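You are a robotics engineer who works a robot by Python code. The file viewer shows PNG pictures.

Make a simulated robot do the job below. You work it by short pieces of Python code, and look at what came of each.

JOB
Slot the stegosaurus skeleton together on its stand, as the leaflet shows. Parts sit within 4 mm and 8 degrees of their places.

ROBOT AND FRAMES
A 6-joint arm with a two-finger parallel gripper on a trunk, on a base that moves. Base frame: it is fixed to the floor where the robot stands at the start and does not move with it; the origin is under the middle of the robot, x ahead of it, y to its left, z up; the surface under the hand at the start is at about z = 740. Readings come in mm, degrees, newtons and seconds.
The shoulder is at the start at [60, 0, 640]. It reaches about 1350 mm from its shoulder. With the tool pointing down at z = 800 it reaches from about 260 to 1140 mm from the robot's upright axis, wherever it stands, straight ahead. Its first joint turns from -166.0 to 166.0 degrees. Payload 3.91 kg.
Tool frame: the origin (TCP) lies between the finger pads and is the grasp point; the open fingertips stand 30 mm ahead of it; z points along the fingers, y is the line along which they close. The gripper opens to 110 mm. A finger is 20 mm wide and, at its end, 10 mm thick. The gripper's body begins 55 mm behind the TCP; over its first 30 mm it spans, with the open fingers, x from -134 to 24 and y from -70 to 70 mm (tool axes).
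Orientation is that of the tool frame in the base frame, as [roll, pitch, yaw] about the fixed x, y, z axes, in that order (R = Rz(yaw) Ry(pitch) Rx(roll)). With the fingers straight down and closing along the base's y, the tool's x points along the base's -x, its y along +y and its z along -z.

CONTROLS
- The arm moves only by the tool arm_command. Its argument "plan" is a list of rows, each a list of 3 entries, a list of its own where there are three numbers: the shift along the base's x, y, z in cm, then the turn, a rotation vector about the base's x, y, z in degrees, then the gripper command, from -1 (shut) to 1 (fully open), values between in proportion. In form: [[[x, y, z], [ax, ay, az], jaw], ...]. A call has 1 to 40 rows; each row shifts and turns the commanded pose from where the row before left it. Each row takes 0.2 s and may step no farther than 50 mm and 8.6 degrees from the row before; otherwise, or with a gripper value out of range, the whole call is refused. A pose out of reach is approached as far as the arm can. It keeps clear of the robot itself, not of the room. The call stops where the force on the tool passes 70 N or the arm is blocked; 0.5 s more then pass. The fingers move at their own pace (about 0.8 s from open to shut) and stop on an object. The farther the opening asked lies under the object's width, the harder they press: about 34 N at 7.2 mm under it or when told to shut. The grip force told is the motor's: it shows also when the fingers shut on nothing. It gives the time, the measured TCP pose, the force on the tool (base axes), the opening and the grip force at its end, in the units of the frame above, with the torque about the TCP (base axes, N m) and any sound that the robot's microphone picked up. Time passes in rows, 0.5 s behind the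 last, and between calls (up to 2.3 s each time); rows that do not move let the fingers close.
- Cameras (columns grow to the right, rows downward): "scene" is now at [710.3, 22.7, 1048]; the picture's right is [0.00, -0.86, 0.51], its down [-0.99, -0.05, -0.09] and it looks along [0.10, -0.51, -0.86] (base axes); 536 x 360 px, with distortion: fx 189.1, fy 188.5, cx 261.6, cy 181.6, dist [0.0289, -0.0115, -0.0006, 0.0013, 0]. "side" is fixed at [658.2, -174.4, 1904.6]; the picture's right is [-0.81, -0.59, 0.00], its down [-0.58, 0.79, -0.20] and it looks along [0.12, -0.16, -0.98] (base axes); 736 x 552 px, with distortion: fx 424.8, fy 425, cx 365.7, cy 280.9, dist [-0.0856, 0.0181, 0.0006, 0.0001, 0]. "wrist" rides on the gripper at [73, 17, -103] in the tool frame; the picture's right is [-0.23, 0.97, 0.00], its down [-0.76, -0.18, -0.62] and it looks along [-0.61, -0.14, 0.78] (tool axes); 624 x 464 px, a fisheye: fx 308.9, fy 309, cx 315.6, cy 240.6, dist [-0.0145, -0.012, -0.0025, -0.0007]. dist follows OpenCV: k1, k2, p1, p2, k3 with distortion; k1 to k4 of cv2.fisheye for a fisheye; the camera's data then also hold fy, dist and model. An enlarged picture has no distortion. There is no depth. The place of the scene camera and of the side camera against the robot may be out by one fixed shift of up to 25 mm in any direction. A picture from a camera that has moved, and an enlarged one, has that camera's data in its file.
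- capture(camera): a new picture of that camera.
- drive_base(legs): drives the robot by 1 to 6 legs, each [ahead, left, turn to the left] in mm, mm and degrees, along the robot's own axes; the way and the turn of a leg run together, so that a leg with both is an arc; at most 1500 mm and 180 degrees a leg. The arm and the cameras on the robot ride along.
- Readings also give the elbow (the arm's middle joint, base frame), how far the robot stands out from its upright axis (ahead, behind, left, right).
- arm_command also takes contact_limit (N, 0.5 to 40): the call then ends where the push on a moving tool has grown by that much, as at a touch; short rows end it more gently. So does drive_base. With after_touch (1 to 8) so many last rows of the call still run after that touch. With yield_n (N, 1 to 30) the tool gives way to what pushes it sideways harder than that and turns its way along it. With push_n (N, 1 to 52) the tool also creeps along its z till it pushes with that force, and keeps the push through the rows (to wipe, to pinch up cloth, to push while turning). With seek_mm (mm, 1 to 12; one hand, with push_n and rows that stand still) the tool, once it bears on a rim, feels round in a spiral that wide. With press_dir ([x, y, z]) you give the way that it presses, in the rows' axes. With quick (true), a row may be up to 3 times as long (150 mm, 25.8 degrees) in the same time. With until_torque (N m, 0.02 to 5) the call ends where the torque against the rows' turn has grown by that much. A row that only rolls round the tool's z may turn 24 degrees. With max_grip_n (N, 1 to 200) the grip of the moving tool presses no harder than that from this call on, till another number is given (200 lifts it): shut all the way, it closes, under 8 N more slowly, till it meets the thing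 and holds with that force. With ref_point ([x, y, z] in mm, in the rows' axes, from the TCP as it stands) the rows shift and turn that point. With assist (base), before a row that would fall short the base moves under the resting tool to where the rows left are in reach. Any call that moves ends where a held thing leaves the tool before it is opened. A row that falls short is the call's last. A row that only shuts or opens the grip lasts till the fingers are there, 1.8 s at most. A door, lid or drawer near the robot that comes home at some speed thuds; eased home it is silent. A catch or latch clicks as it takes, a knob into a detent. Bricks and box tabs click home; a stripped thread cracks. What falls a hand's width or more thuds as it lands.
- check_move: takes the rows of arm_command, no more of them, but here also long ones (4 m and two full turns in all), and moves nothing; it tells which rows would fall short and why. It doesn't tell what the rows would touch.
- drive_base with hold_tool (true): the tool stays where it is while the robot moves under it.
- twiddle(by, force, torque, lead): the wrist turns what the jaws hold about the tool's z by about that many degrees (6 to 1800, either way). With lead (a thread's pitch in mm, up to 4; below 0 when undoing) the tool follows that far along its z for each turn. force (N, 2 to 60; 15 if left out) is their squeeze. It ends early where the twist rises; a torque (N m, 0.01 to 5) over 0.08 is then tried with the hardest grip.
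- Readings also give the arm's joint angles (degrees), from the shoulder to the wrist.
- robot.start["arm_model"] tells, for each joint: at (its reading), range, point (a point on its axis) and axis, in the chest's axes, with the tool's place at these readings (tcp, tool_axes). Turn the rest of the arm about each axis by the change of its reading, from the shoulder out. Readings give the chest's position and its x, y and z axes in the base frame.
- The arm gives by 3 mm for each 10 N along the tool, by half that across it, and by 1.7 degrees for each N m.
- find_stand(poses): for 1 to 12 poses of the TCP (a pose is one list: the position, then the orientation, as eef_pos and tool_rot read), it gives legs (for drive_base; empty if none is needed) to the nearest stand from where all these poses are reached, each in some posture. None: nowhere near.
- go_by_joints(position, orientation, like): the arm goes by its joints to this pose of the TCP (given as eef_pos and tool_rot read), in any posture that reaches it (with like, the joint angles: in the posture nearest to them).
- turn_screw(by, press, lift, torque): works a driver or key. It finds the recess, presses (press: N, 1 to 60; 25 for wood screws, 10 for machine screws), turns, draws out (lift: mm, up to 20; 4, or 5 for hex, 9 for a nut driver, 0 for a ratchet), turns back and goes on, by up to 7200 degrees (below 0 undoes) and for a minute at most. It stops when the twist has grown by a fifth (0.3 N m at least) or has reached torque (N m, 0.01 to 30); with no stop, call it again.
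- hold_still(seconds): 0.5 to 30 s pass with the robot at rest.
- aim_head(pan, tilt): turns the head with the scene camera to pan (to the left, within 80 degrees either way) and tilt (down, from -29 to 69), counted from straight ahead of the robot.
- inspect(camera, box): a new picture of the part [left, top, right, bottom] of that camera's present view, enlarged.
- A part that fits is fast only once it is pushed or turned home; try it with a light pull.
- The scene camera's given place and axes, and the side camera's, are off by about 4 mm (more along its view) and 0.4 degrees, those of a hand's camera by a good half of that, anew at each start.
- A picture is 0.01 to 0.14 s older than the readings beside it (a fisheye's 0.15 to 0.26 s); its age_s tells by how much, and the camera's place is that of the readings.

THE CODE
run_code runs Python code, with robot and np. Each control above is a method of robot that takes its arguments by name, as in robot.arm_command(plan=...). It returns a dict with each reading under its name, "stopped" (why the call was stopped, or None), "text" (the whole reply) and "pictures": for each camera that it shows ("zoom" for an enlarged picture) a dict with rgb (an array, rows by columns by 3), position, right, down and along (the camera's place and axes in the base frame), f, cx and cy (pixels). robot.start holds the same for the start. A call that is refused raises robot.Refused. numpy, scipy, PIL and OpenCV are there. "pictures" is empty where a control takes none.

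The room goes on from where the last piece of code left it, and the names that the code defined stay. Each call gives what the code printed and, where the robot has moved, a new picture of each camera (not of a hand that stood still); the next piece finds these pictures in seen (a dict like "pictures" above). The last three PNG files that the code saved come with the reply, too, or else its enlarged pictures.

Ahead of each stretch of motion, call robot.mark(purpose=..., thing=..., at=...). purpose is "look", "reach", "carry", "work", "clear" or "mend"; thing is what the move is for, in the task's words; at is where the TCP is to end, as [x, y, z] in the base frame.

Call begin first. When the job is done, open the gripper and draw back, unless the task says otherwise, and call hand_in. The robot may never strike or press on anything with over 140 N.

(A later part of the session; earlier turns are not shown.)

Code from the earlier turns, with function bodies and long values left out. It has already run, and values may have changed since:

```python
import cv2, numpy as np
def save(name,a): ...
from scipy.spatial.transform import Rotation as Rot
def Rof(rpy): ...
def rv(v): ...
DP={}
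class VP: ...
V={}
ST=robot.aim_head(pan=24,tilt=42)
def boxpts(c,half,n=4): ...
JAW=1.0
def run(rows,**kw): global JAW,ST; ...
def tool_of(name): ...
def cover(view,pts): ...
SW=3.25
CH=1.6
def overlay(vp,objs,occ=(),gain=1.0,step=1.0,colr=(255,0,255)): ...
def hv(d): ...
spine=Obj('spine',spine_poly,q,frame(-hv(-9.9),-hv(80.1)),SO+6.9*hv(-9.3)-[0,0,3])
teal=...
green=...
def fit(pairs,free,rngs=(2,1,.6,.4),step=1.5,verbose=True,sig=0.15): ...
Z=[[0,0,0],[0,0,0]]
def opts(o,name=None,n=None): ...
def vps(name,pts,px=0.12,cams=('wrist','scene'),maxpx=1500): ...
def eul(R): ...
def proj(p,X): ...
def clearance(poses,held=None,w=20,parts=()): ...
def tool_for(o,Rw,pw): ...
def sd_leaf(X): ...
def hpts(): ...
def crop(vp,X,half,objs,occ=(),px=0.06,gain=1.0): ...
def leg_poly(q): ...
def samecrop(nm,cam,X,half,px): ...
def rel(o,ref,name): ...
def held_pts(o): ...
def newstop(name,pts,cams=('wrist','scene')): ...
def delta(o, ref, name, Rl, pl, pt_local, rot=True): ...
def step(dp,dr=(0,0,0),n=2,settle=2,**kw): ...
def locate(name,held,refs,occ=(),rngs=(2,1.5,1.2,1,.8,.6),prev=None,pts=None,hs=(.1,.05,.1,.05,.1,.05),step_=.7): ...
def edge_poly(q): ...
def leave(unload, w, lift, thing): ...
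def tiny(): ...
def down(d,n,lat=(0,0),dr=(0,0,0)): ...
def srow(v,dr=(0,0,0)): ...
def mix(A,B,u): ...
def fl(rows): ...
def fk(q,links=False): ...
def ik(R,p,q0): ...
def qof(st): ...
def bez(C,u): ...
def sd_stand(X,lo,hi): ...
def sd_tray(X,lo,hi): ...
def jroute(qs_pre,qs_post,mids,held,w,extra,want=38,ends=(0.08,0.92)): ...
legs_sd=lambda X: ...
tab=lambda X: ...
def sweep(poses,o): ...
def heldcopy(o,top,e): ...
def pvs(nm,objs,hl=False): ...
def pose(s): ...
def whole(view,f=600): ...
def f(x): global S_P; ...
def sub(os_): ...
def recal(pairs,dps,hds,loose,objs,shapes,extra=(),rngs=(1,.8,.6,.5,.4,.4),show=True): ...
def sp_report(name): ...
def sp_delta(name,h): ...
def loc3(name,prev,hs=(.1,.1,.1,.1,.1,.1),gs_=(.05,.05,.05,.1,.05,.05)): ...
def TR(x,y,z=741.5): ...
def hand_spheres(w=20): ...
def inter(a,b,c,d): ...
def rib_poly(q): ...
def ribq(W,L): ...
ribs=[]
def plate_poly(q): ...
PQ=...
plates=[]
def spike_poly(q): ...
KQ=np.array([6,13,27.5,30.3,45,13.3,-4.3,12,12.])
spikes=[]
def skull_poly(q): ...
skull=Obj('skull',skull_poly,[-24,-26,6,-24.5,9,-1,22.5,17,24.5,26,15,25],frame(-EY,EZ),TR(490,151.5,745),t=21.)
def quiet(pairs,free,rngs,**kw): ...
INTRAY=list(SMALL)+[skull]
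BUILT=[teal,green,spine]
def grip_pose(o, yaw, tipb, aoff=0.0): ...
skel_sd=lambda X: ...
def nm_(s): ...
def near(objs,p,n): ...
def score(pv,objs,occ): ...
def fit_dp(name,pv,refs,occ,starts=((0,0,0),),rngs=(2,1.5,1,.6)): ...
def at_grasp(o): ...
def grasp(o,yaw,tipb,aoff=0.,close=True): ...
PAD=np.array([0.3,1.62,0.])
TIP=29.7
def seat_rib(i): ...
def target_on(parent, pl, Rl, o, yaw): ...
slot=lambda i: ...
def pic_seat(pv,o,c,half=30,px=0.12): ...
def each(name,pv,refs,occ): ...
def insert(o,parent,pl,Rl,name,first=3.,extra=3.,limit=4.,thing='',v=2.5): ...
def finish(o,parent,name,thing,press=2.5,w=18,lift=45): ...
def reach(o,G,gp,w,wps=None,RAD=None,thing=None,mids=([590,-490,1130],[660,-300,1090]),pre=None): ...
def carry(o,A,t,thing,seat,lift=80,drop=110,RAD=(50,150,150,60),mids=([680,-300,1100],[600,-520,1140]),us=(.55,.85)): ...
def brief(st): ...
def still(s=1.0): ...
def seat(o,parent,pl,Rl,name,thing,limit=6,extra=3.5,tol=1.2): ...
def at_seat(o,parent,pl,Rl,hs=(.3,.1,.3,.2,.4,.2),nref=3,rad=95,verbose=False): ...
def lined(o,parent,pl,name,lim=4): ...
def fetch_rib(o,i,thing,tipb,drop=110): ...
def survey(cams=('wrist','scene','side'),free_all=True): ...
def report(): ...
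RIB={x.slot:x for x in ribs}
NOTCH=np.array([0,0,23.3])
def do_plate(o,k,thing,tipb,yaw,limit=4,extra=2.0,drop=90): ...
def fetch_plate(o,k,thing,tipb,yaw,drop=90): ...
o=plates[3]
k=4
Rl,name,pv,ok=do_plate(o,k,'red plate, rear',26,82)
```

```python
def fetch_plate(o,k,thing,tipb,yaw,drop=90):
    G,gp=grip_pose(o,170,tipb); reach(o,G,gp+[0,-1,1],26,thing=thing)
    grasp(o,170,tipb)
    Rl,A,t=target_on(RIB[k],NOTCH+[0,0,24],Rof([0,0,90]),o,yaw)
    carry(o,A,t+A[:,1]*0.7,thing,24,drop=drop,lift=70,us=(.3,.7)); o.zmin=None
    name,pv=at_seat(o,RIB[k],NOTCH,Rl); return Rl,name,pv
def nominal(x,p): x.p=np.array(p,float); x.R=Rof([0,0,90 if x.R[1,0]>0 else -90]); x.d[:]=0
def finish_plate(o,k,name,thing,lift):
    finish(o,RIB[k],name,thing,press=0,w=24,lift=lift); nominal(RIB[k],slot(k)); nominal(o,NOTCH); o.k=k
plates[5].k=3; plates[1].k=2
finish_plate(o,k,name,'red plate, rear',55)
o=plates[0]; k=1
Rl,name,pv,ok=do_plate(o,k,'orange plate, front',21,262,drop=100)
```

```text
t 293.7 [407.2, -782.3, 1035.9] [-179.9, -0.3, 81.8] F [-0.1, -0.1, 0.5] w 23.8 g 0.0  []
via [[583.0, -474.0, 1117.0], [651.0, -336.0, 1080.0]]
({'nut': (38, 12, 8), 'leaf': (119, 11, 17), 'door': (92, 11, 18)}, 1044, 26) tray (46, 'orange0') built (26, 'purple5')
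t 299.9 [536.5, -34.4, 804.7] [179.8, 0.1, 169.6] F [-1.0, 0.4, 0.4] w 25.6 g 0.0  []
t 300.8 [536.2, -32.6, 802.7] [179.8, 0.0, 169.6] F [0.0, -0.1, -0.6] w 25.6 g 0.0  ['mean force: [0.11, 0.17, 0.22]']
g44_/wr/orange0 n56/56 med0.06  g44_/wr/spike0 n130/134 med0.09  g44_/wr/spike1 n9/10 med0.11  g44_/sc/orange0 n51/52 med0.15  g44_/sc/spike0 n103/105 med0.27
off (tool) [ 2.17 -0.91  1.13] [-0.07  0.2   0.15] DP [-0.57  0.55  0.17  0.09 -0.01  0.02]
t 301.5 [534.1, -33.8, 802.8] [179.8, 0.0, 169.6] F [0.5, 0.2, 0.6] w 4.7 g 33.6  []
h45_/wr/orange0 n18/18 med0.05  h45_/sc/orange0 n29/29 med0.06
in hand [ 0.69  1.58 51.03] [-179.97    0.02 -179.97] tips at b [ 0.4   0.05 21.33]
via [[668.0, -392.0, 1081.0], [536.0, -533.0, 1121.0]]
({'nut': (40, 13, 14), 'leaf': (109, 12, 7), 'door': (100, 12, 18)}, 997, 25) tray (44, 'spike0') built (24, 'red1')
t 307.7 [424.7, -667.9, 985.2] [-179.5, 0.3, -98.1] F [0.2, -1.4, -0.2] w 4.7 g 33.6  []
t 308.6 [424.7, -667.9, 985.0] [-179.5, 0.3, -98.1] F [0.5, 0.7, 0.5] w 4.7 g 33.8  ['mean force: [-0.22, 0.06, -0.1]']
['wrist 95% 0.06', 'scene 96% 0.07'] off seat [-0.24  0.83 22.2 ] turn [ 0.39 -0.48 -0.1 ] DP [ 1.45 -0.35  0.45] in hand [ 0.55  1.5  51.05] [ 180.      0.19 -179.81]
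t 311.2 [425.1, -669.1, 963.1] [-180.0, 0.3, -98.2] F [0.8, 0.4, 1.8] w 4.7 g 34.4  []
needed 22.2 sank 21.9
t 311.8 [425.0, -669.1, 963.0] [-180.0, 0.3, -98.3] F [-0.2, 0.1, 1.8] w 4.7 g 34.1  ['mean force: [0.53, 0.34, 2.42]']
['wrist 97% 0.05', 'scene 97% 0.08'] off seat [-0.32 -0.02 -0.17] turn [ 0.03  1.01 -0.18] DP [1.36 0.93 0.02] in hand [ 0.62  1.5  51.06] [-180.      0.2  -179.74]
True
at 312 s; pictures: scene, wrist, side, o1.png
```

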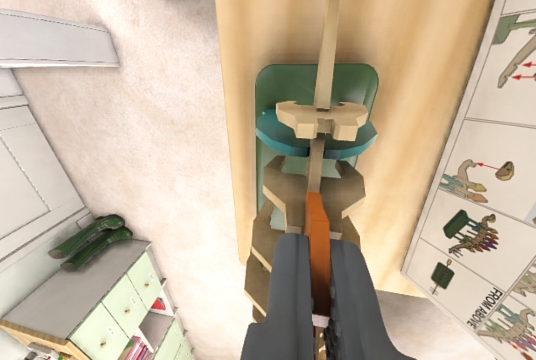

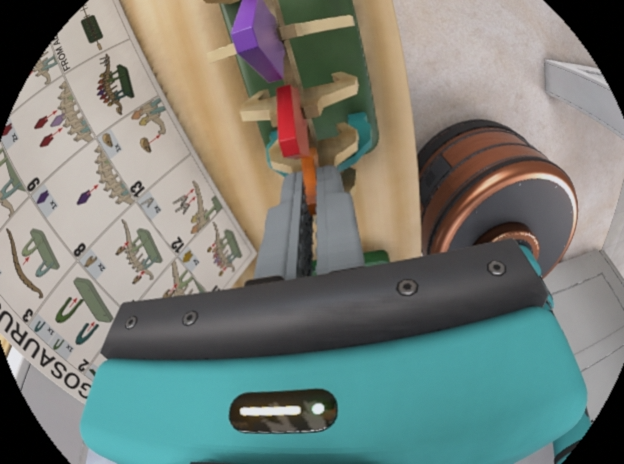

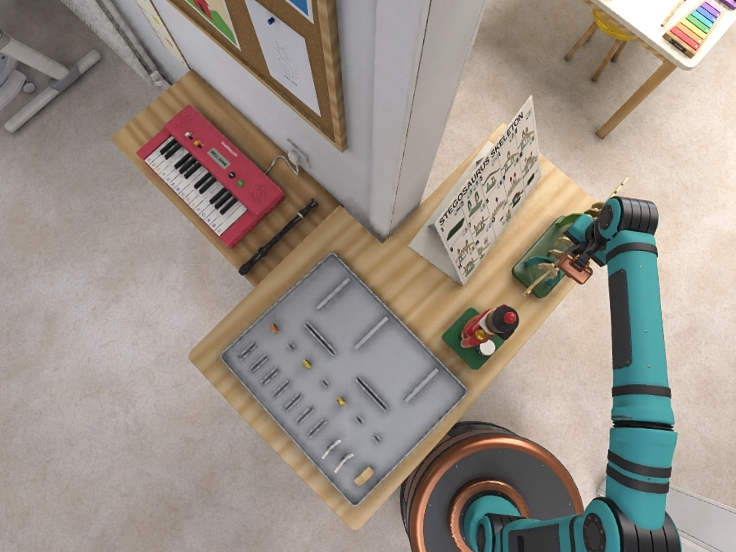

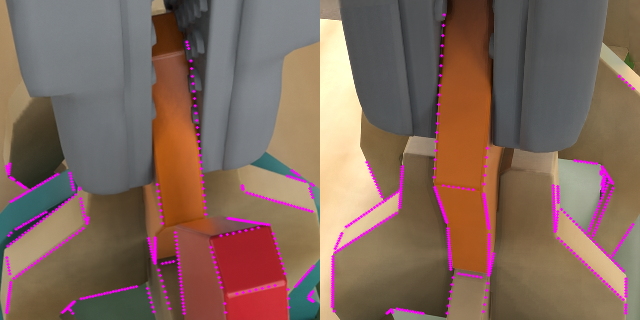

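```python
finish_plate(o,k,name,'orange plate, front',60)
o=plates[6]; k=5
Rl,name,pv,ok=do_plate(o,k,'orange plate, rear',21,82,limit=2.5,extra=0.8,drop=100); print(spine.p,eul(spine.R))
```

```text
t 313.5 [427.3, -670.6, 1021.0] [179.8, 0.3, -98.2] F [-0.4, 0.1, -0.1] w 23.8 g 0.0  []
via [[614.0, -539.0, 1085.0], [787.0, -234.0, 933.0]]
({'nut': (39, 7, 30), 'leaf': (42, 8, 7), 'door': (51, 9, 9)}, 985, 25) tray (47, 'orange6') built (40, 'orange0')
t 318.9 [923.3, -104.6, 803.4] [-179.7, 0.0, 169.5] F [-0.4, 0.0, 0.0] w 25.8 g 0.1  []
t 319.8 [922.8, -102.6, 803.1] [-179.7, 0.0, 169.6] F [-0.4, 0.1, 0.6] w 25.8 g 0.1  ['mean force: [-0.02, 0.15, 0.18]']
g48_/wr/orange6 n49/49 med0.04  g48_/sc/orange6 n54/54 med0.04
off (tool) [-1.34  0.08  0.19] [ 0.12 -0.15  0.37] DP [ 1.27  0.53 -0.5  -0.03 -0.   -0.02]
t 320.9 [922.7, -102.6, 802.9] [-179.8, 0.0, 169.6] F [0.4, 1.5, 2.0] w 4.9 g 33.7  ['mean force: [0.03, 0.76, 0.33]']
h49_/wr/orange6 n15/16 med0.07  h49_/sc/orange6 n31/31 med0.08
in hand [-1.08  1.51 51.11] [-179.97    0.   -179.98] tips at b [-1.38  0.12 21.41]
via [[705.0, -317.0, 983.0], [568.0, -518.0, 1131.0]]
({'nut': (42, 12, 8), 'leaf': (62, 11, 16), 'door': (38, 10, 18)}, 1090, 28) tray (103, 'yellow4') built (25, 'red3')
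t 327.8 [402.6, -818.3, 992.7] [179.9, 0.1, 81.7] F [0.8, 1.4, 0.8] w 4.9 g 33.9  []
t 328.7 [402.7, -818.4, 992.4] [179.9, 0.0, 81.7] F [-0.1, 0.6, 0.7] w 4.9 g 34.4  ['mean force: [-0.11, -0.12, -0.12]']
['wrist 96% 0.06', 'scene 97% 0.07'] off seat [-1.03 -0.24 23.91] turn [-0.04 -0.22  0.11] DP [-0.78 -0.11  1.27] in hand [-1.05  1.49 51.17] [ 180.     -0.1  -179.99]
t 331.8 [403.7, -818.0, 968.9] [179.9, 0.1, 81.7] F [0.0, 0.3, 2.1] w 4.9 g 34.2 stopped in row 11: the []
needed 23.9 sank 23.5
t 332.4 [403.7, -818.0, 968.9] [179.9, 0.1, 81.7] F [-0.6, -0.3, 2.6] w 4.9 g 33.7  ['mean force: [0.22, 0.26, 2.08]']
['wrist 98% 0.06', 'scene 98% 0.06'] off seat [ 0.1   0.15 -0.41] turn [-0.09 -0.5   0.02] DP [ 0.02 -0.37  0.53] in hand [-1.01  1.45 51.17] [179.98  -0.19 180.  ]
True
[  0.05 -19.59 106.39] [ -0.03  -0.19 -90.13]
at 332 s; pictures: scene, wrist, side, o1.png
```

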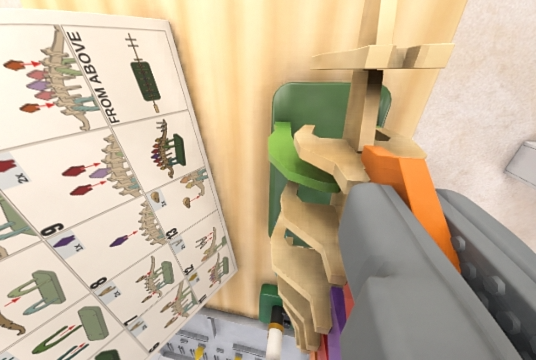

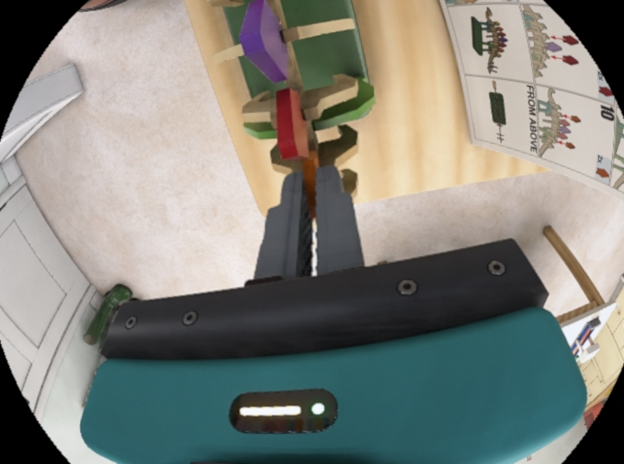

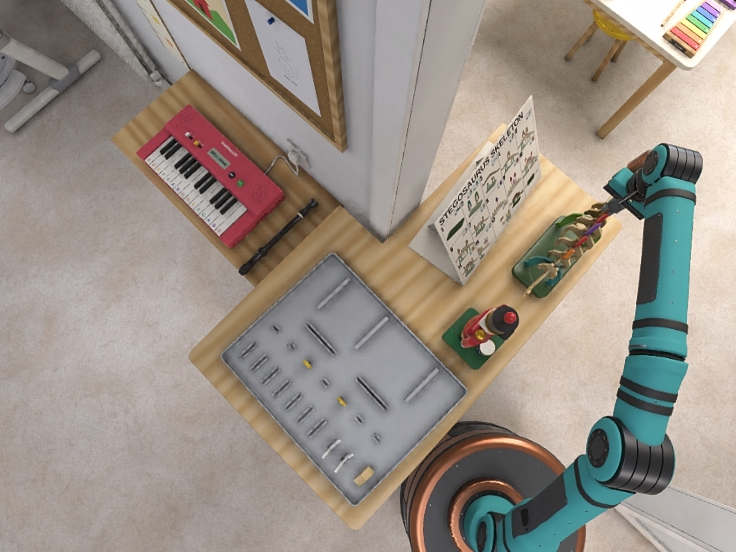

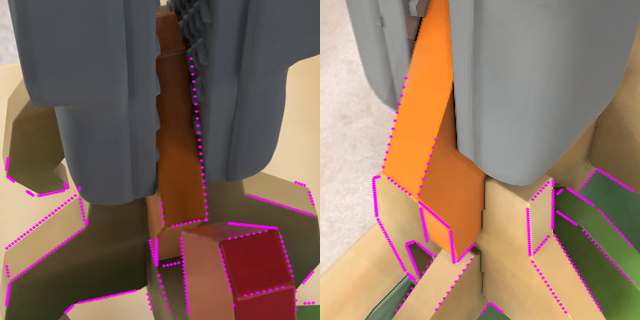

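```python
finish_plate(o,k,name,'orange plate, rear',65)
o=plates[2]; k=0
Rl,name,pv,ok=do_plate(o,k,'yellow plate, front',16,262,limit=2.5,extra=1.2,drop=100); print(spine.p,eul(spine.R))
```

```text
t 334.1 [406.1, -816.4, 1032.3] [179.9, 0.1, 81.7] F [0.2, 0.9, -0.8] w 23.9 g 0.1  []
via [[572.0, -518.0, 1043.0], [653.0, -384.0, 1084.0]]
({'nut': (37, 11, 8), 'leaf': (84, 10, 17), 'door': (72, 12, 18)}, 1064, 25) tray (52, 'yellow2') built (17, 'purple5')
t 340.1 [661.2, -58.4, 799.3] [179.7, 0.0, 169.9] F [0.4, -0.1, 0.7] w 25.8 g 0.0  []
t 341.0 [661.1, -58.4, 799.5] [179.7, 0.0, 169.9] F [0.3, 0.7, -0.3] w 25.8 g 0.1  ['mean force: [-0.29, 0.12, 0.05]']
g52_/wr/yellow2 n52/52 med0.06  g52_/wr/spike1 n100/104 med0.06  g52_/sc/yellow2 n50/50 med0.07  g52_/sc/spike1 n89/97 med0.08
off (tool) [-3.57  2.08  3.19] [-0.41 -0.08  0.12] DP [-0.09  1.46  0.54  0.16  0.1   0.06]
t 341.9 [665.5, -58.4, 799.2] [179.7, -0.1, 169.9] F [0.0, 0.7, 3.9] w 4.7 g 34.0  []
h53_/wr/yellow2 n14/15 med0.03  h53_/sc/yellow2 n28/28 med0.07
in hand [-0.82  1.58 46.82] [179.98  -0.06 179.96] tips at b [-1.14  0.03 17.12]
via [[613.0, -323.0, 1078.0], [589.0, -510.0, 1128.0]]
({'nut': (37, 12, 14), 'leaf': (136, 12, 7), 'door': (137, 12, 18)}, 991, 24) tray (63, 'yellow4') built (24, 'orange0')
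t 347.1 [432.9, -634.5, 962.4] [-179.9, 0.7, -98.4] F [0.0, -0.7, -0.1] w 4.7 g 34.1  []
t 348.0 [433.0, -634.7, 962.3] [-179.8, 0.8, -98.4] F [-0.8, -0.1, -0.3] w 4.7 g 33.9  ['mean force: [-0.05, -0.31, -0.21]']
['wrist 95% 0.06', 'scene 92% 0.07'] off seat [ 1.75  0.5  18.75] turn [ 0.69 -0.25  0.12] DP [0.67 0.31 0.28] in hand [-0.83  1.44 46.94] [ 179.85    0.11 -179.91]
t 350.4 [430.7, -631.7, 941.7] [180.0, 0.4, -98.5] F [0.7, -0.2, 1.2] w 4.7 g 33.9  []
needed 18.7 sank 20.6
t 351.0 [430.7, -631.8, 941.6] [180.0, 0.4, -98.5] F [-0.2, 0.0, 2.2] w 4.7 g 34.1  ['mean force: [0.21, 0.03, 1.74]']
['wrist 98% 0.05', 'scene 92% 0.08'] off seat [0.04 0.32 0.12] turn [0.09 0.06 0.  ] DP [ 0.9  -0.39  1.41] in hand [-0.79  1.4  47.  ] [ 179.67    0.14 -179.87]
True
[  0.05 -19.59 106.39] [  0.02  -0.19 -90.14]
at 351 s; pictures: scene, wrist, side, o1.png
```

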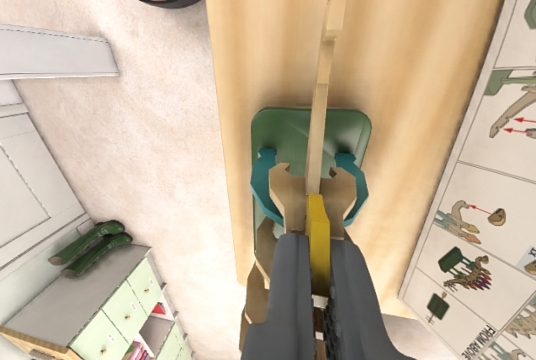

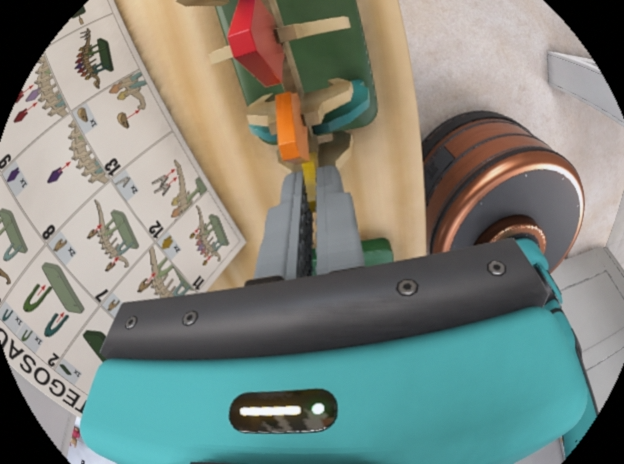

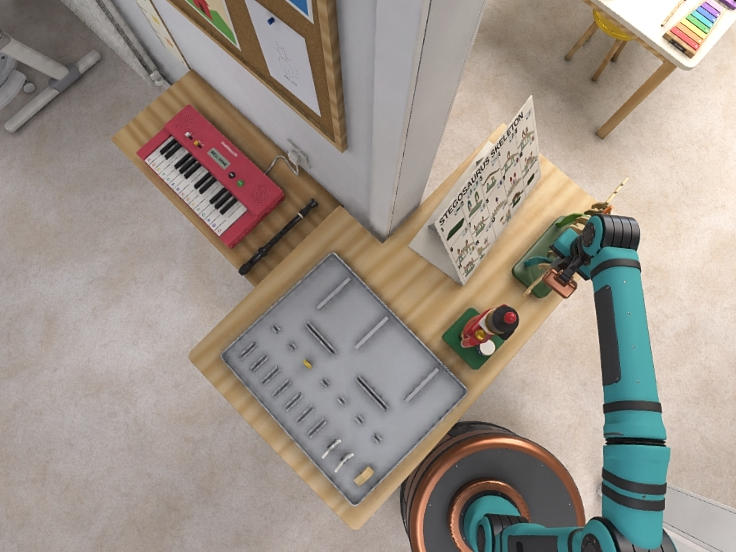

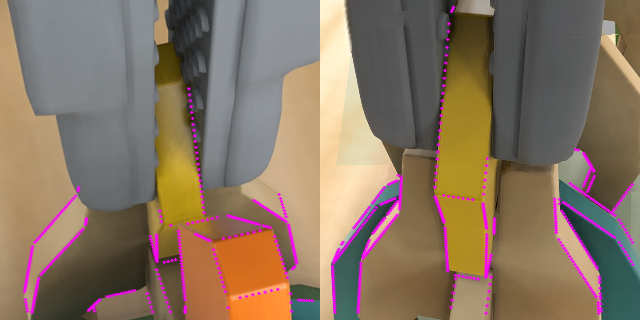

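```python
def grasp(o,yaw,tipb,aoff=0.,thr=(1.5,.5,1.0)):
    name,pv=at_grasp(o); Rt,pt=tool_of(name); G,gp=grip_pose(o,yaw,tipb,aoff)
    e=Rt.T@(gp-pt); dr=np.degrees(Rot.from_matrix(G@Rt.T).as_rotvec()); print('off (tool)',e,dr,'DP',DP[name])
    assert np.abs(e).max()<6
    e=e*(np.abs(e)>thr); dr=dr*(np.abs(dr)>0.5)
    rows=([[Rt@e/10,dr,JAW],Z+[JAW]] if np.any(e) or np.any(dr) else [])+[Z+[-1]]
    run(rows)
    n2=nm_('h'); newstop(n2,opts(o)); DP[n2][:]=0
    Ro,po=o.pose(); A=G.T@Ro; t=Rt.T@(po-pt)-e; t[1]=PAD[1]
    o.held=True; o.parent=None; o.R,o.p=A,t; o.d[:]=0; INTRAY.remove(o)
    pv=vps(n2,opts(o,n2))
    fit([(v,[o],[]) for v in pv],[(o.d,None,[1.5,.3,1.5,.3,.7,.3])],rngs=(2,1.5,1,.6,.4)); o.bake()
    print('in hand',o.p,eul(o.R),'tips at b',(o.R.T@(PAD+[0,0,TIP]-o.p))); return n2,pv
def fetch_plate(o,k,thing,tipb,yaw,drop=90):
    G,gp=grip_pose(o,170,tipb); reach(o,G,gp+[0,-1,0],26,thing=thing)
    grasp(o,170,tipb)
    Rl,A,t=target_on(RIB[k],NOTCH+[0,0,25],Rof([0,0,90]),o,yaw)
    carry(o,A,t+A[:,1]*0.7,thing,25,drop=drop,lift=70,us=(.3,.7)); o.zmin=None
    name,pv=at_seat(o,RIB[k],NOTCH,Rl); return Rl,name,pv
finish_plate(o,k,name,'yellow plate, front',65)
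o=plates[4]; k=6
Rl,name,pv,ok=do_plate(o,k,'yellow plate, rear',16,82,limit=2,extra=-0.7,drop=100); print(spine.p,eul(spine.R))
```

```text
t 353.5 [431.1, -631.1, 1007.8] [179.9, -0.2, -98.4] F [0.5, 0.6, -0.8] w 23.6 g 0.1  []
via [[584.0, -561.0, 1121.0], [645.0, -396.0, 1052.0]]
({'nut': (39, 7, 14), 'leaf': (86, 8, 7), 'door': (100, 9, 9)}, 998, 23) tray (49, 'yellow4') built (46, 'orange0')
t 359.4 [795.9, -80.7, 795.8] [-179.5, -0.1, 169.9] F [0.0, 0.2, 0.1] w 26.0 g 0.1  []
t 360.3 [795.9, -80.7, 795.8] [-179.5, -0.1, 169.9] F [-0.5, -0.1, -0.1] w 26.0 g 0.0  ['mean force: [-0.03, -0.13, 0.06]']
g56_/wr/yellow4 n51/51 med0.07  g56_/sc/yellow4 n51/51 med0.05
off (tool) [-0.24 -0.33 -1.16] [ 0.51 -0.12  0.17] DP [ 0.65  1.99  0.54  0.03 -0.    0.01]
t 361.5 [795.2, -81.1, 798.5] [-179.9, -0.2, 169.6] F [-0.8, -0.6, 0.0] w 4.8 g 34.4  ['mean force: [-0.14, -0.15, 0.37]']
h57_/wr/yellow4 n17/17 med0.05  h57_/sc/yellow4 n26/26 med0.07
in hand [ 0.29  1.6  46.18] [ 179.98    0.05 -179.99] tips at b [ 0.01  0.01 16.48]
via [[672.0, -333.0, 963.0], [566.0, -570.0, 1130.0]]
({'nut': (39, 11, 117), 'leaf': (42, 10, 16), 'door': (52, 9, 18)}, 1109, 28) tray (154, 'spike1') built (25, 'orange6')
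t 368.3 [395.0, -857.6, 974.1] [179.5, 0.3, 82.0] F [0.4, 0.0, -0.8] w 4.8 g 34.0  []
t 369.2 [395.0, -857.7, 973.9] [179.5, 0.2, 82.0] F [0.1, -0.5, -0.1] w 4.8 g 33.8  ['mean force: [0.28, -0.18, -0.1]']
['wrist 93% 0.07', 'scene 93% 0.06'] off seat [-1.29 -0.32 23.03] turn [-0.36 -0.5   0.55] DP [-0.27 -0.19  0.38] in hand [ 0.34  1.64 46.21] [-179.99    0.02  179.98]
t 371.7 [398.2, -856.6, 953.1] [-179.8, 0.1, 81.6] F [0.6, -0.6, 0.1] w 4.8 g 33.8  []
needed 23.0 sank 20.8
t 372.3 [398.3, -856.7, 953.1] [-179.8, 0.1, 81.6] F [-0.1, 0.2, 0.1] w 4.8 g 34.1  ['mean force: [-0.26, 0.11, -0.2]']
['wrist 94% 0.06', 'scene 91% 0.05'] off seat [0.16 0.33 3.06] turn [1.17 0.07 0.03] DP [-1.23 -1.01  1.31] in hand [ 0.39  1.62 46.2 ] [-179.99   -0.12  179.94]
False
[  0.05 -19.59 106.39] [ -0.08  -0.19 -90.13]
at 372 s; pictures: scene, wrist, side, o1.png
```

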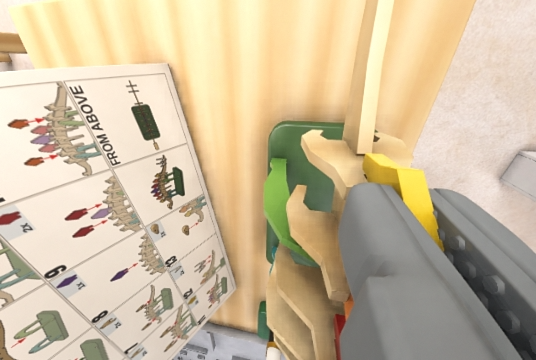

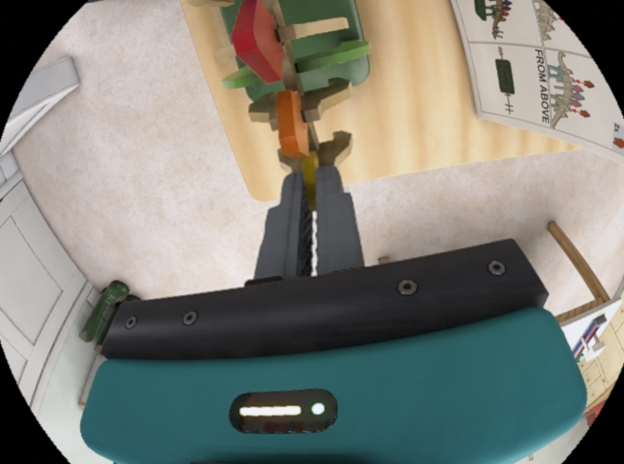

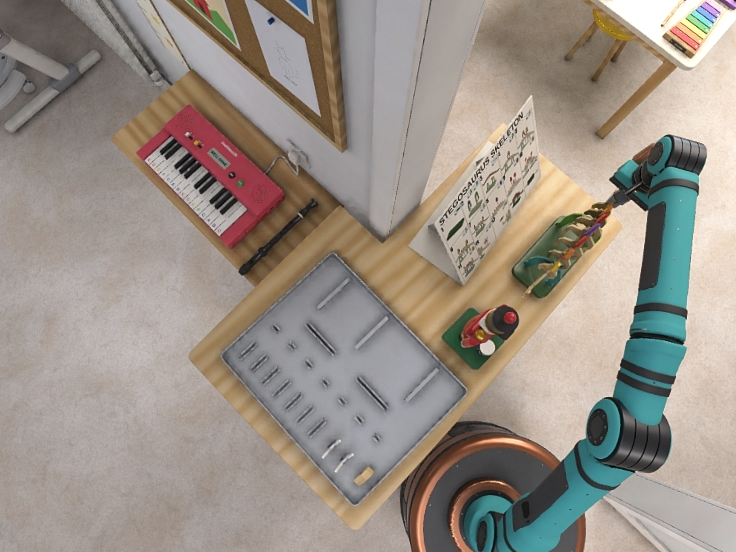

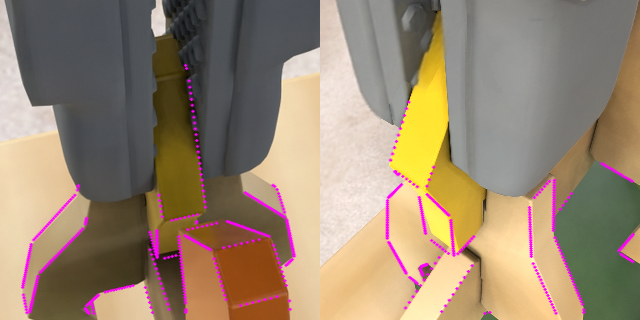

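```python
run(down(2.8,2),contact_limit=2)
finish_plate(o,k,name,'yellow plate, rear',70); still()
name,pv=survey()
fit_dp(name,pv[:2],[green,teal,spine]+ribs,plates,starts=((0,0,0),(0,1.5,0),(0,-1.5,0)))
fit([(v,plates,[x for x in BUILT if x not in plates]) for v in pv],[(x.d,None,[.3,.3,1,2,2,1]) for x in plates],rngs=(2,1.5,1),verbose=False)
quiet([(v,BUILT,[]) for v in pv],[(DP[name],None,[1,1,1,.1,.1,.1]),(spine.d,None,[.3,.3,.5,.5,.5,.3])]+[(x.d,None,[.1,.1,.1,.6,.1,.1]) for x in (teal,green)]+[(x.d,None,[.2,.2,.3,1,1,1]) for x in ribs]+[(x.d,None,[.3,.3,1,2,2,1]) for x in plates],(1,.8,.6,.4))
report(); print()
for x in sorted(plates,key=lambda x:x.k): R,p=rel(x,spine,name); print(x.name,x.k,p-slot(x.k)-NOTCH,eul(R),end=' | ')
tiny()
```

```text
t 373.0 [398.3, -856.6, 949.7] [-179.8, 0.1, 81.6] F [-0.1, -0.6, 0.4] w 4.8 g 34.6  []
t 374.9 [398.6, -858.4, 1018.5] [-179.8, -0.5, 81.6] F [-1.0, -0.1, -1.0] w 24.0 g 0.1  []
t 375.9 [398.6, -858.4, 1018.6] [-179.8, -0.5, 81.6] F [0.0, 1.2, -0.2] w 24.0 g 0.0  ['mean force: [0.07, 0.06, -0.17]']
green 0.10 0.07 0.11 | spine 0.06 0.04 0.07 | rib4 0.06 0.16 0.11 | rib6 0.09 0.07 0.13 | rib3 0.08 0.06 0.08 | rib5 0.12 0.12 0.08 | purple5 0.06 0.07 | red3 0.05 0.07 | orange6 0.06 0.06 | yellow4 0.04 0.09 0.12 | teal 0.27 0.11 | rib1 0.10 | rib0 0.08 | rib2 0.11 | red1 0.07 | orange0 0.07 | yellow2 0.14 | 
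spine [ -0.01 -19.55 106.67] [-0.04  0.04 -0.03] [[-0.04, 0.22, 0.44], [-0.02, 0.0, 0.29]] legs [ 0.07  0.07 -0.04] [ 0.01  0.05 -0.03]
rib4 3 [-0.03  0.3  -0.13] [-0.    0.18 90.02] | rib1 2 [ 0.1  -0.19 -0.03] [ -0.37   0.05 -89.96] | rib6 4 [ 0.08 -0.19 -0.08] [ -0.2    0.14 -89.95] | rib0 1 [ 0.04 -0.17  0.01] [ -0.21   0.02 -90.07] | rib3 5 [0.05 0.12 0.01] [ -0.06  -0.01 -89.95] | rib2 0 [ 0.02 -0.02  0.02] [  0.23  -0.18 -90.03] | rib5 6 [-0.    0.01  0.25] [ -0.06  -0.05 -90.33] | 
yellow2 0 [-0.02  0.06  0.28] [  0.25   0.53 179.65] | orange0 1 [ 0.16 -0.27  0.58] [  0.01  -0.11 179.59] | red1 2 [ 0.17 -0.37  0.16] [  0.04  -0.16 179.39] | purple5 3 [-0.12  0.53  0.17] [ 0.15  0.7  -0.15] | red3 4 [ 0.08 -0.28  0.16] [-0.15  0.16  0.08] | orange6 5 [-0.09  0.22  0.58] [-0.24 -0.16  0.18] | yellow4 6 [-0.01 -0.16  0.36] [-0.27  0.16 -0.06] |
at 376 s; pictures: scene, wrist, side, x.png
```

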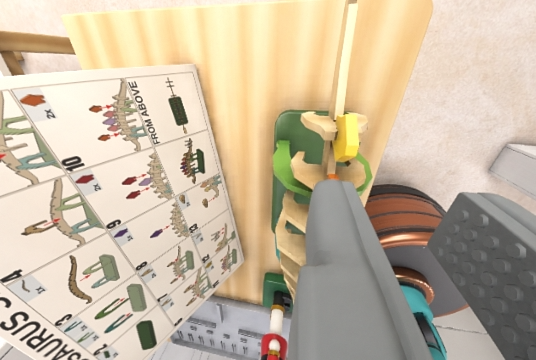

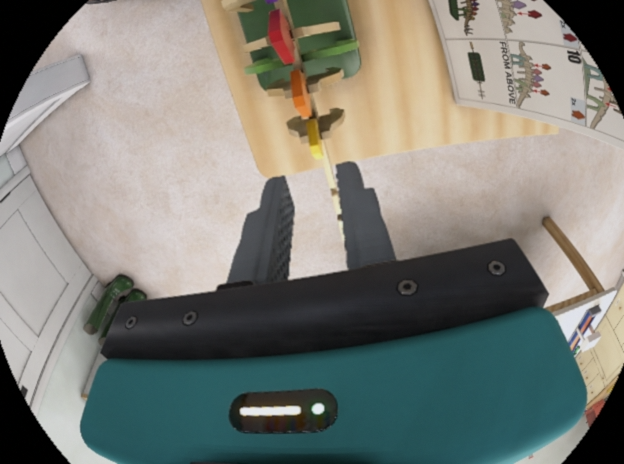

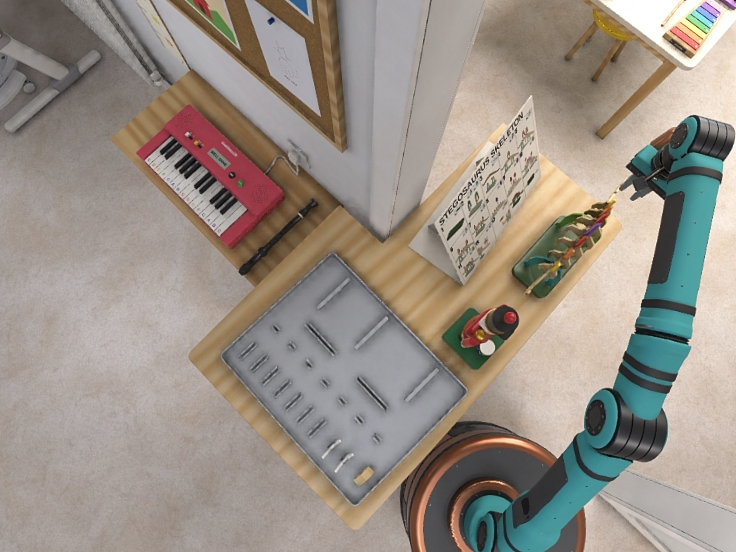

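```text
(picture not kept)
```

```python
LEAN=0.
def grip_pose(o,yaw,tipb,aoff=0.):
    R,p=o.pose(); x=R[:,0]*np.sign(R[:,0]@hv(yaw)); z=-R[:,2]; G=np.stack([x,np.cross(z,x),z],1)@rv([0,-LEAN,0])
    return G,o.W([aoff,0,tipb])-G@(PAD+[0,0,TIP])
def at_grasp(o):
    name=nm_('g'); refs=near([x for x in INTRAY if x is not skull or o is skull],o.p,3); P=np.concatenate([opts(x) for x in refs]); newstop(name,P)
    pv=vps(name,P,maxpx=1800); occ=[x for x in INTRAY if x not in refs]; y=tool_of(name)[0][:,1]
    fit_dp(name,pv,refs,occ,starts=(y*0,y*2,-y*2))
    fit([(v,refs,occ) for v in pv],[(DP[name],None,[2,2,2,.12,.12,.12],np.r_[DP[name][:3],0,0,0])],rngs=(.6,.4))
    sp=boxpts(skull.p+[0,0,12],[16,30,14],4)
    for c in ('wrist','scene'): cover(V[name][c],sp)
    SKV.append(name); return name,pv
SKV=[]
def fetch_spike(o,i,thing):
    G,gp=grip_pose(o,80,12,-17); reach(o,G,gp+[0,-1,0],22,thing=thing)
    grasp(o,80,12,-17,thr=(1.0,.5,1.5))
    Rl,A,t=target_on(spine,slot(i)+[0,0,28],Rof([0,0,90]),o,172); print(t,eul(A),clearance([(A,t-[0,0,28])],None,16,parts=[x for x in BUILT if x is not spine])[0])
    carry(o,A,t,thing,28,lift=70,drop=75,RAD=(45,150,150,45),mids=([640,-330,1100],[560,-600,1120]),us=(.5,.9)); o.zmin=None
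    name,pv=at_seat(o,spine,slot(i),Rl,rad=130); return Rl,name,pv
LEAN=15.
o=spikes[1]; i=7
Rl,name,pv=fetch_spike(o,i,'tail spike, front')
pic_seat(pv,o,spine.W(slot(i)+[0,0,18]),half=28,px=0.11)
```

```text
via [[591.0, -486.0, 1109.0], [649.0, -405.0, 1084.0]]
({'nut': (38, 11, 8), 'leaf': (102, 11, 3), 'door': (103, 11, 14)}, 1090, 29) tray (36, 'spike1') built (25, 'red3')
t 382.8 [619.5, 74.6, 794.1] [179.9, 15.4, 80.1] F [0.4, 0.1, 0.1] w 21.8 g 0.0  []
t 383.7 [619.4, 74.7, 794.0] [179.9, 15.4, 80.1] F [0.7, -0.7, 0.4] w 21.8 g 0.1  ['mean force: [-0.02, -0.17, 0.14]']
g61_/wr/spike1 n55/56 med0.07  g61_/wr/spike0 n22/23 med0.08  g61_/sc/spike1 n53/55 med0.12  g61_/sc/spike0 n2/2 med0.09
off (tool) [-2.56  2.58 -0.88] [ 0.25  0.03 -0.31] DP [-0.97  4.22 -0.14 -0.   -0.04  0.  ]
t 384.7 [622.5, 72.5, 793.9] [-180.0, 15.4, 80.1] F [-0.3, 0.4, 0.6] w 5.0 g 33.8  ['mean force: [0.16, 0.07, 0.26]']
h62_/wr/spike1 n18/18 med0.15  h62_/sc/spike1 n49/50 med0.09
in hand [-12.59   1.5   45.18] [ 179.94  -15.07 -179.97] tips at b [-16.48   0.11  11.6 ]
[ 363.58 -930.71  922.47] [-179.98   15.09  171.84] {'nut': (204, 0, 39), 'leaf': (202, 0, 17), 'door': (419, 0, 18), 'teal': (205, 0, 29), 'green': (79, 0, 14), 'rib4': (109, 0, 14), 'rib1': (146, 0, 14), 'rib6': (74, 0, 14), 'rib0': (171, 0, 29), 'rib3': (47, 0, 14), 'rib2': (192, 0, 29), 'rib5': (37, 0, 17), 'purple5': (95, 0, 14), 'red1': (132, 0, 30), 'red3': (63, 0, 14), 'orange0': (156, 0, 29), 'orange6': (40, 0, 14), 'yellow2': (181, 0, 29), 'yellow4': (25, 0, 17)}
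via [[651.0, -380.0, 1097.0], [567.0, -499.0, 1116.0]]
({'nut': (38, 15, 21), 'leaf': (99, 14, 46), 'door': (91, 13, 18)}, 1096, 32) tray (21, 'spike0') built (26, 'orange6')
t 392.2 [361.1, -930.8, 923.5] [179.9, 15.4, 171.5] F [0.5, 0.2, -0.1] w 5.0 g 33.7  []
t 393.1 [361.1, -930.9, 923.6] [179.9, 15.4, 171.5] F [0.3, 0.4, 0.0] w 5.0 g 34.3  ['mean force: [0.18, -0.24, 0.09]']
['wrist 89% 0.09', 'scene 96% 0.19'] off seat [-1.25 -1.57 30.87] turn [ 0.07  0.28 -0.39] DP [-0.82 -1.71  0.95] in hand [-12.89   1.52  44.84] [ 179.78  -15.56 -179.86]
at 393 s; pictures: scene, wrist, side, o1.png
```

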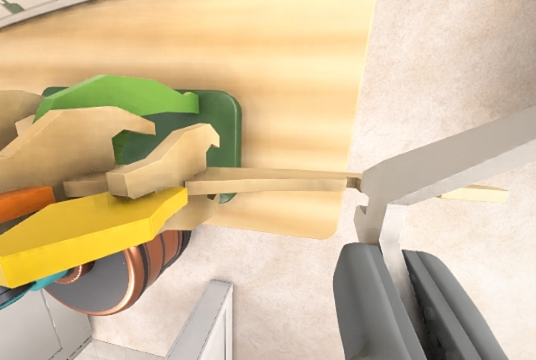

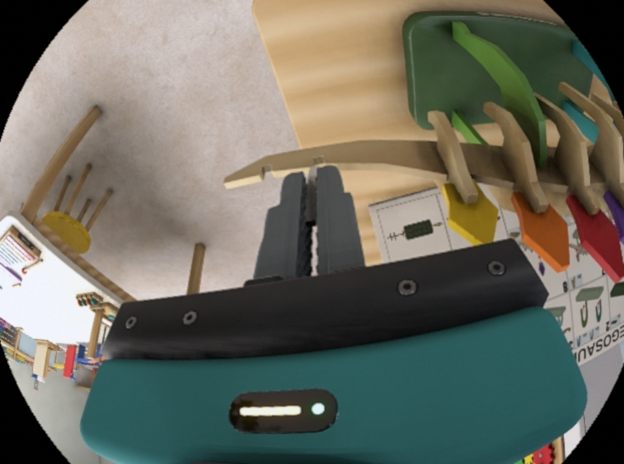

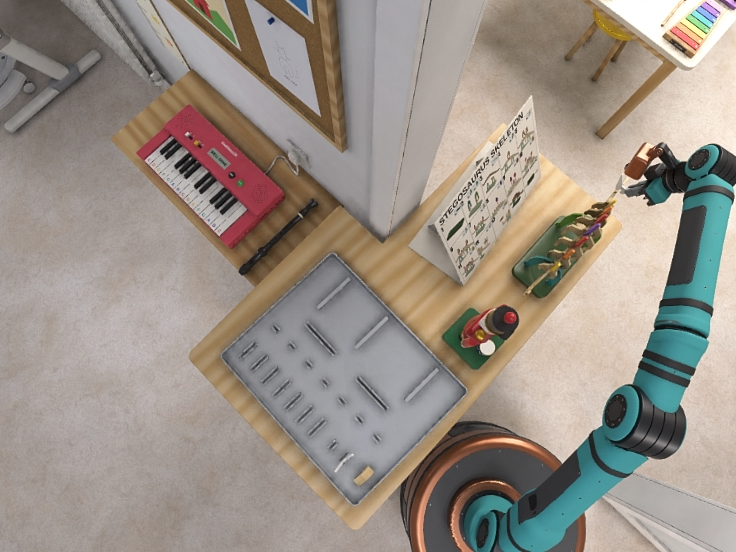

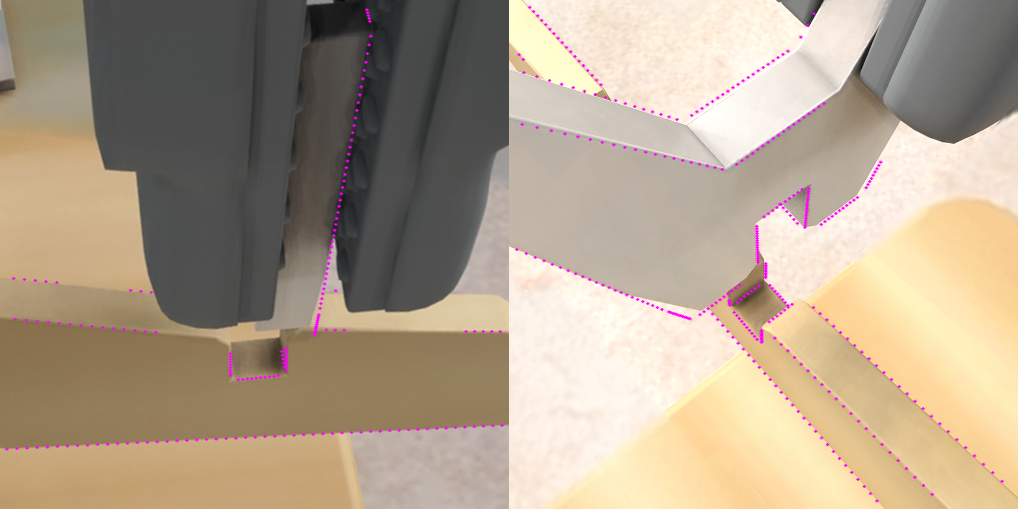

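```python
import inspect as _i
q0=o.q.copy()
print(o.q is KQ, spikes[0].q is KQ)
pic_seat(pv,o,o.W([0,0,10],name),half=45,px=0.12)
print([f for f in dir(o) if not f.startswith('__')])
```

```text
True True
['R', 'W', '_k', '_s', 'bake', 'blocks', 'd', 'fn', 'held', 'hole', 'name', 'p', 'parent', 'poly', 'pose', 'q', 'rel', 'sdf', 't', 'zmin']
at 393 s; pictures: o1.png
```

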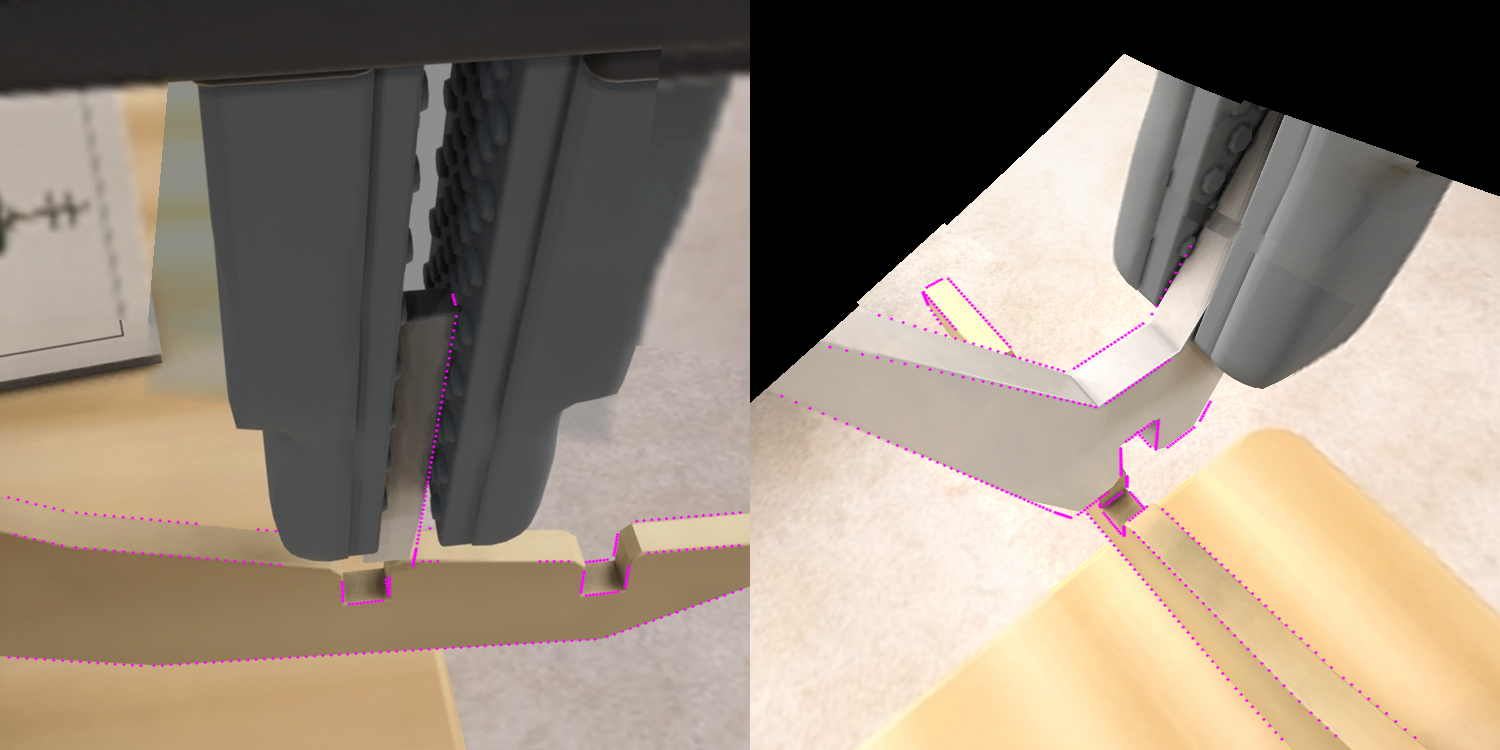

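```python
bak=(KQ.copy(),o.R.copy(),o.p.copy())
sd=fit([(v,[o],BUILT) for v in pv],[(o.q,[5,6,7,8],1.5),(o.d,None,[.5,.1,.5,.2,.4,.2])],rngs=(2,1.5,1,.6,.4))
print(KQ,o.d,sd)
pic_seat(pv[1:],o,o.W([0,0,-3],name),half=25,px=0.05)
```

```text
s63_/wr/spike1 n24/24 med0.07  s63_/sc/spike1 n84/84 med0.13
[ 6.06 12.91 27.82 30.94 45.13 14.64 -4.19 10.48 11.2 ] [ 0.08  0.05  0.26 -0.04  0.09 -0.05] [0.51 1.33 0.4  0.44 0.11 0.06 0.19 0.15 0.22 0.17]
at 393 s; pictures: o1.png
```

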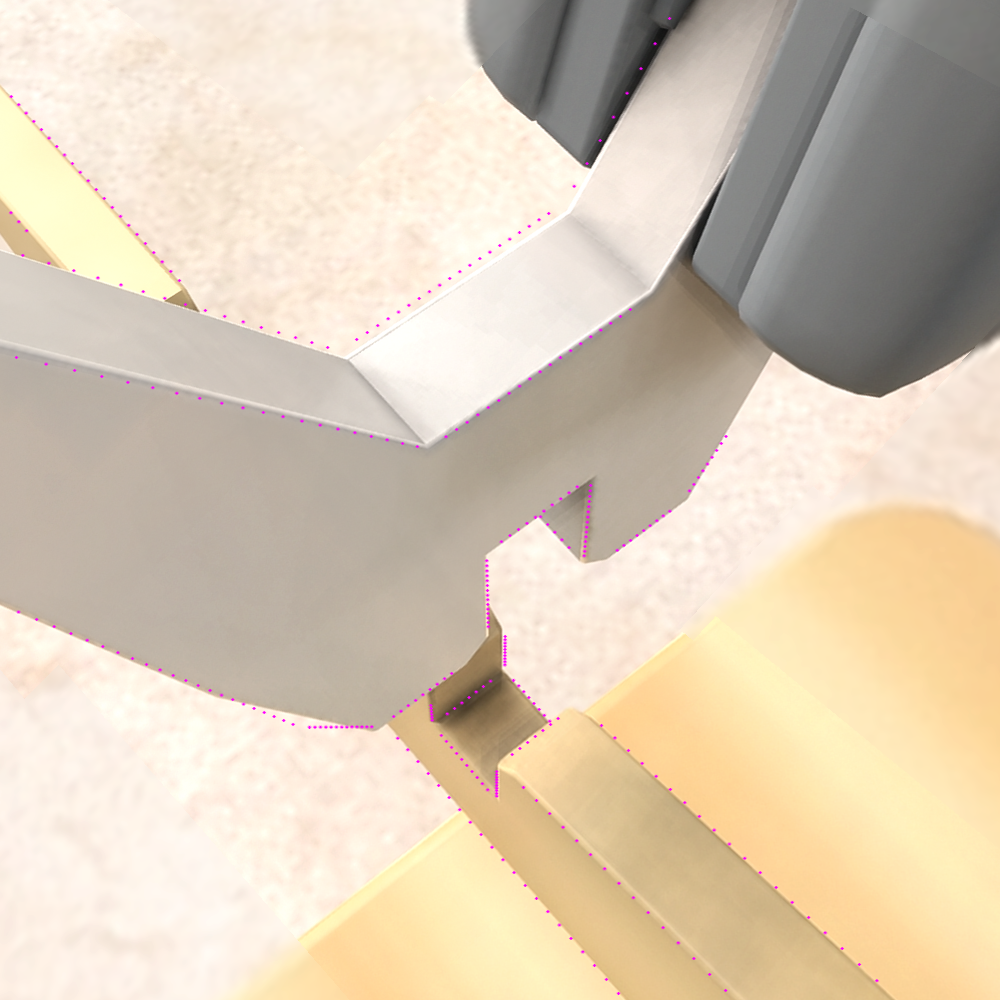

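```python
o.bake()
v2=VP(V[name]['scene'],o.W([0,0,10],name),(50,40),0.08)
sd=fit([(v,[o],BUILT) for v in [pv[0],v2]],[(o.q,None,1.),(o.d,None,[1,.15,1,.5,.8,.4])],rngs=(1.5,1,.8,.6,.4),step=0.7)
print(KQ,o.d,sd); o.bake(); print(o.p,eul(o.R))
save('o1.png',overlay(v2,[o]+BUILT,step=0.8))
```

```text
s63_/wr/spike1 n52/52 med0.04  s63_/sc/spike1 n195/198 med0.07
[ 5.87 12.51 27.52 31.14 45.32 14.69 -3.73 10.51 11.2 ] [ 0.03  0.06 -0.03  0.03 -0.12 -0.03] [0.17 0.29 0.54 0.36 0.67 0.37 0.88 0.27 0.33 0.07 0.06 0.29 0.2  0.26 0.26]
[-13.05   1.63  44.66] [ 179.75  -15.53 -179.78]
at 393 s; pictures: o1.png
```

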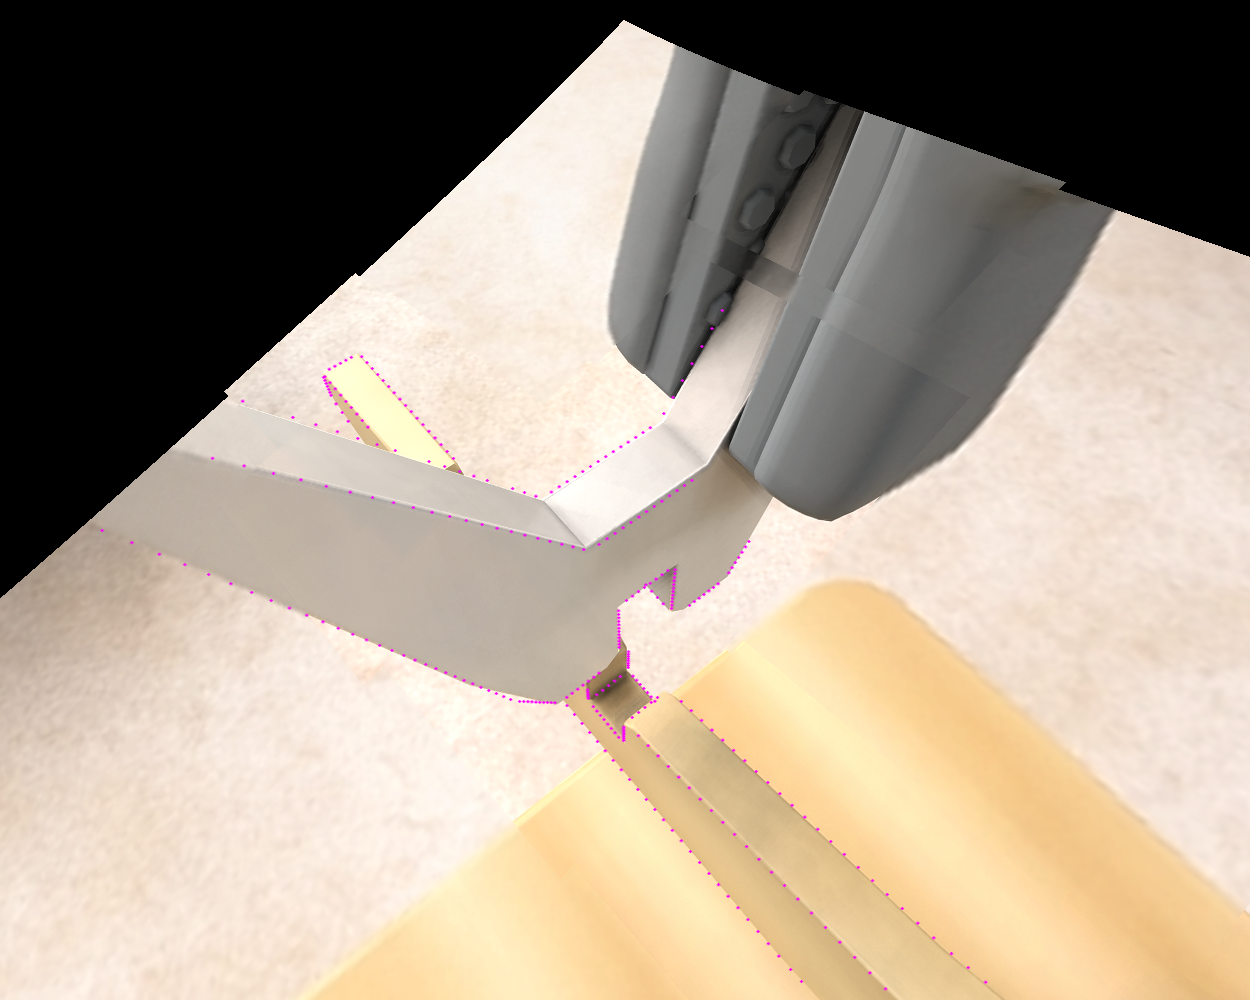

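```python
print(ST['width'],o.t,SW,CH,NOTCH, slot(7),slot(8))
name,pv=at_seat(o,spine,slot(7),Rl,rad=130)
pic_seat(pv,o,spine.W(slot(7)+[0,0,15],name),half=25,px=0.06)
```

```text
5.0 6.0 3.25 1.6 [ 0.   0.  23.3] [189.96   0.   -16.37] [224.08   0.   -20.49]
['wrist 89% 0.08', 'scene 96% 0.20'] off seat [-1.19 -1.47 31.23] turn [ 0.06  0.39 -0.47] DP [-0.85 -1.68  0.97] in hand [-13.07   1.61  44.56] [ 179.76  -15.64 -179.79]
at 393 s; pictures: o1.png
```

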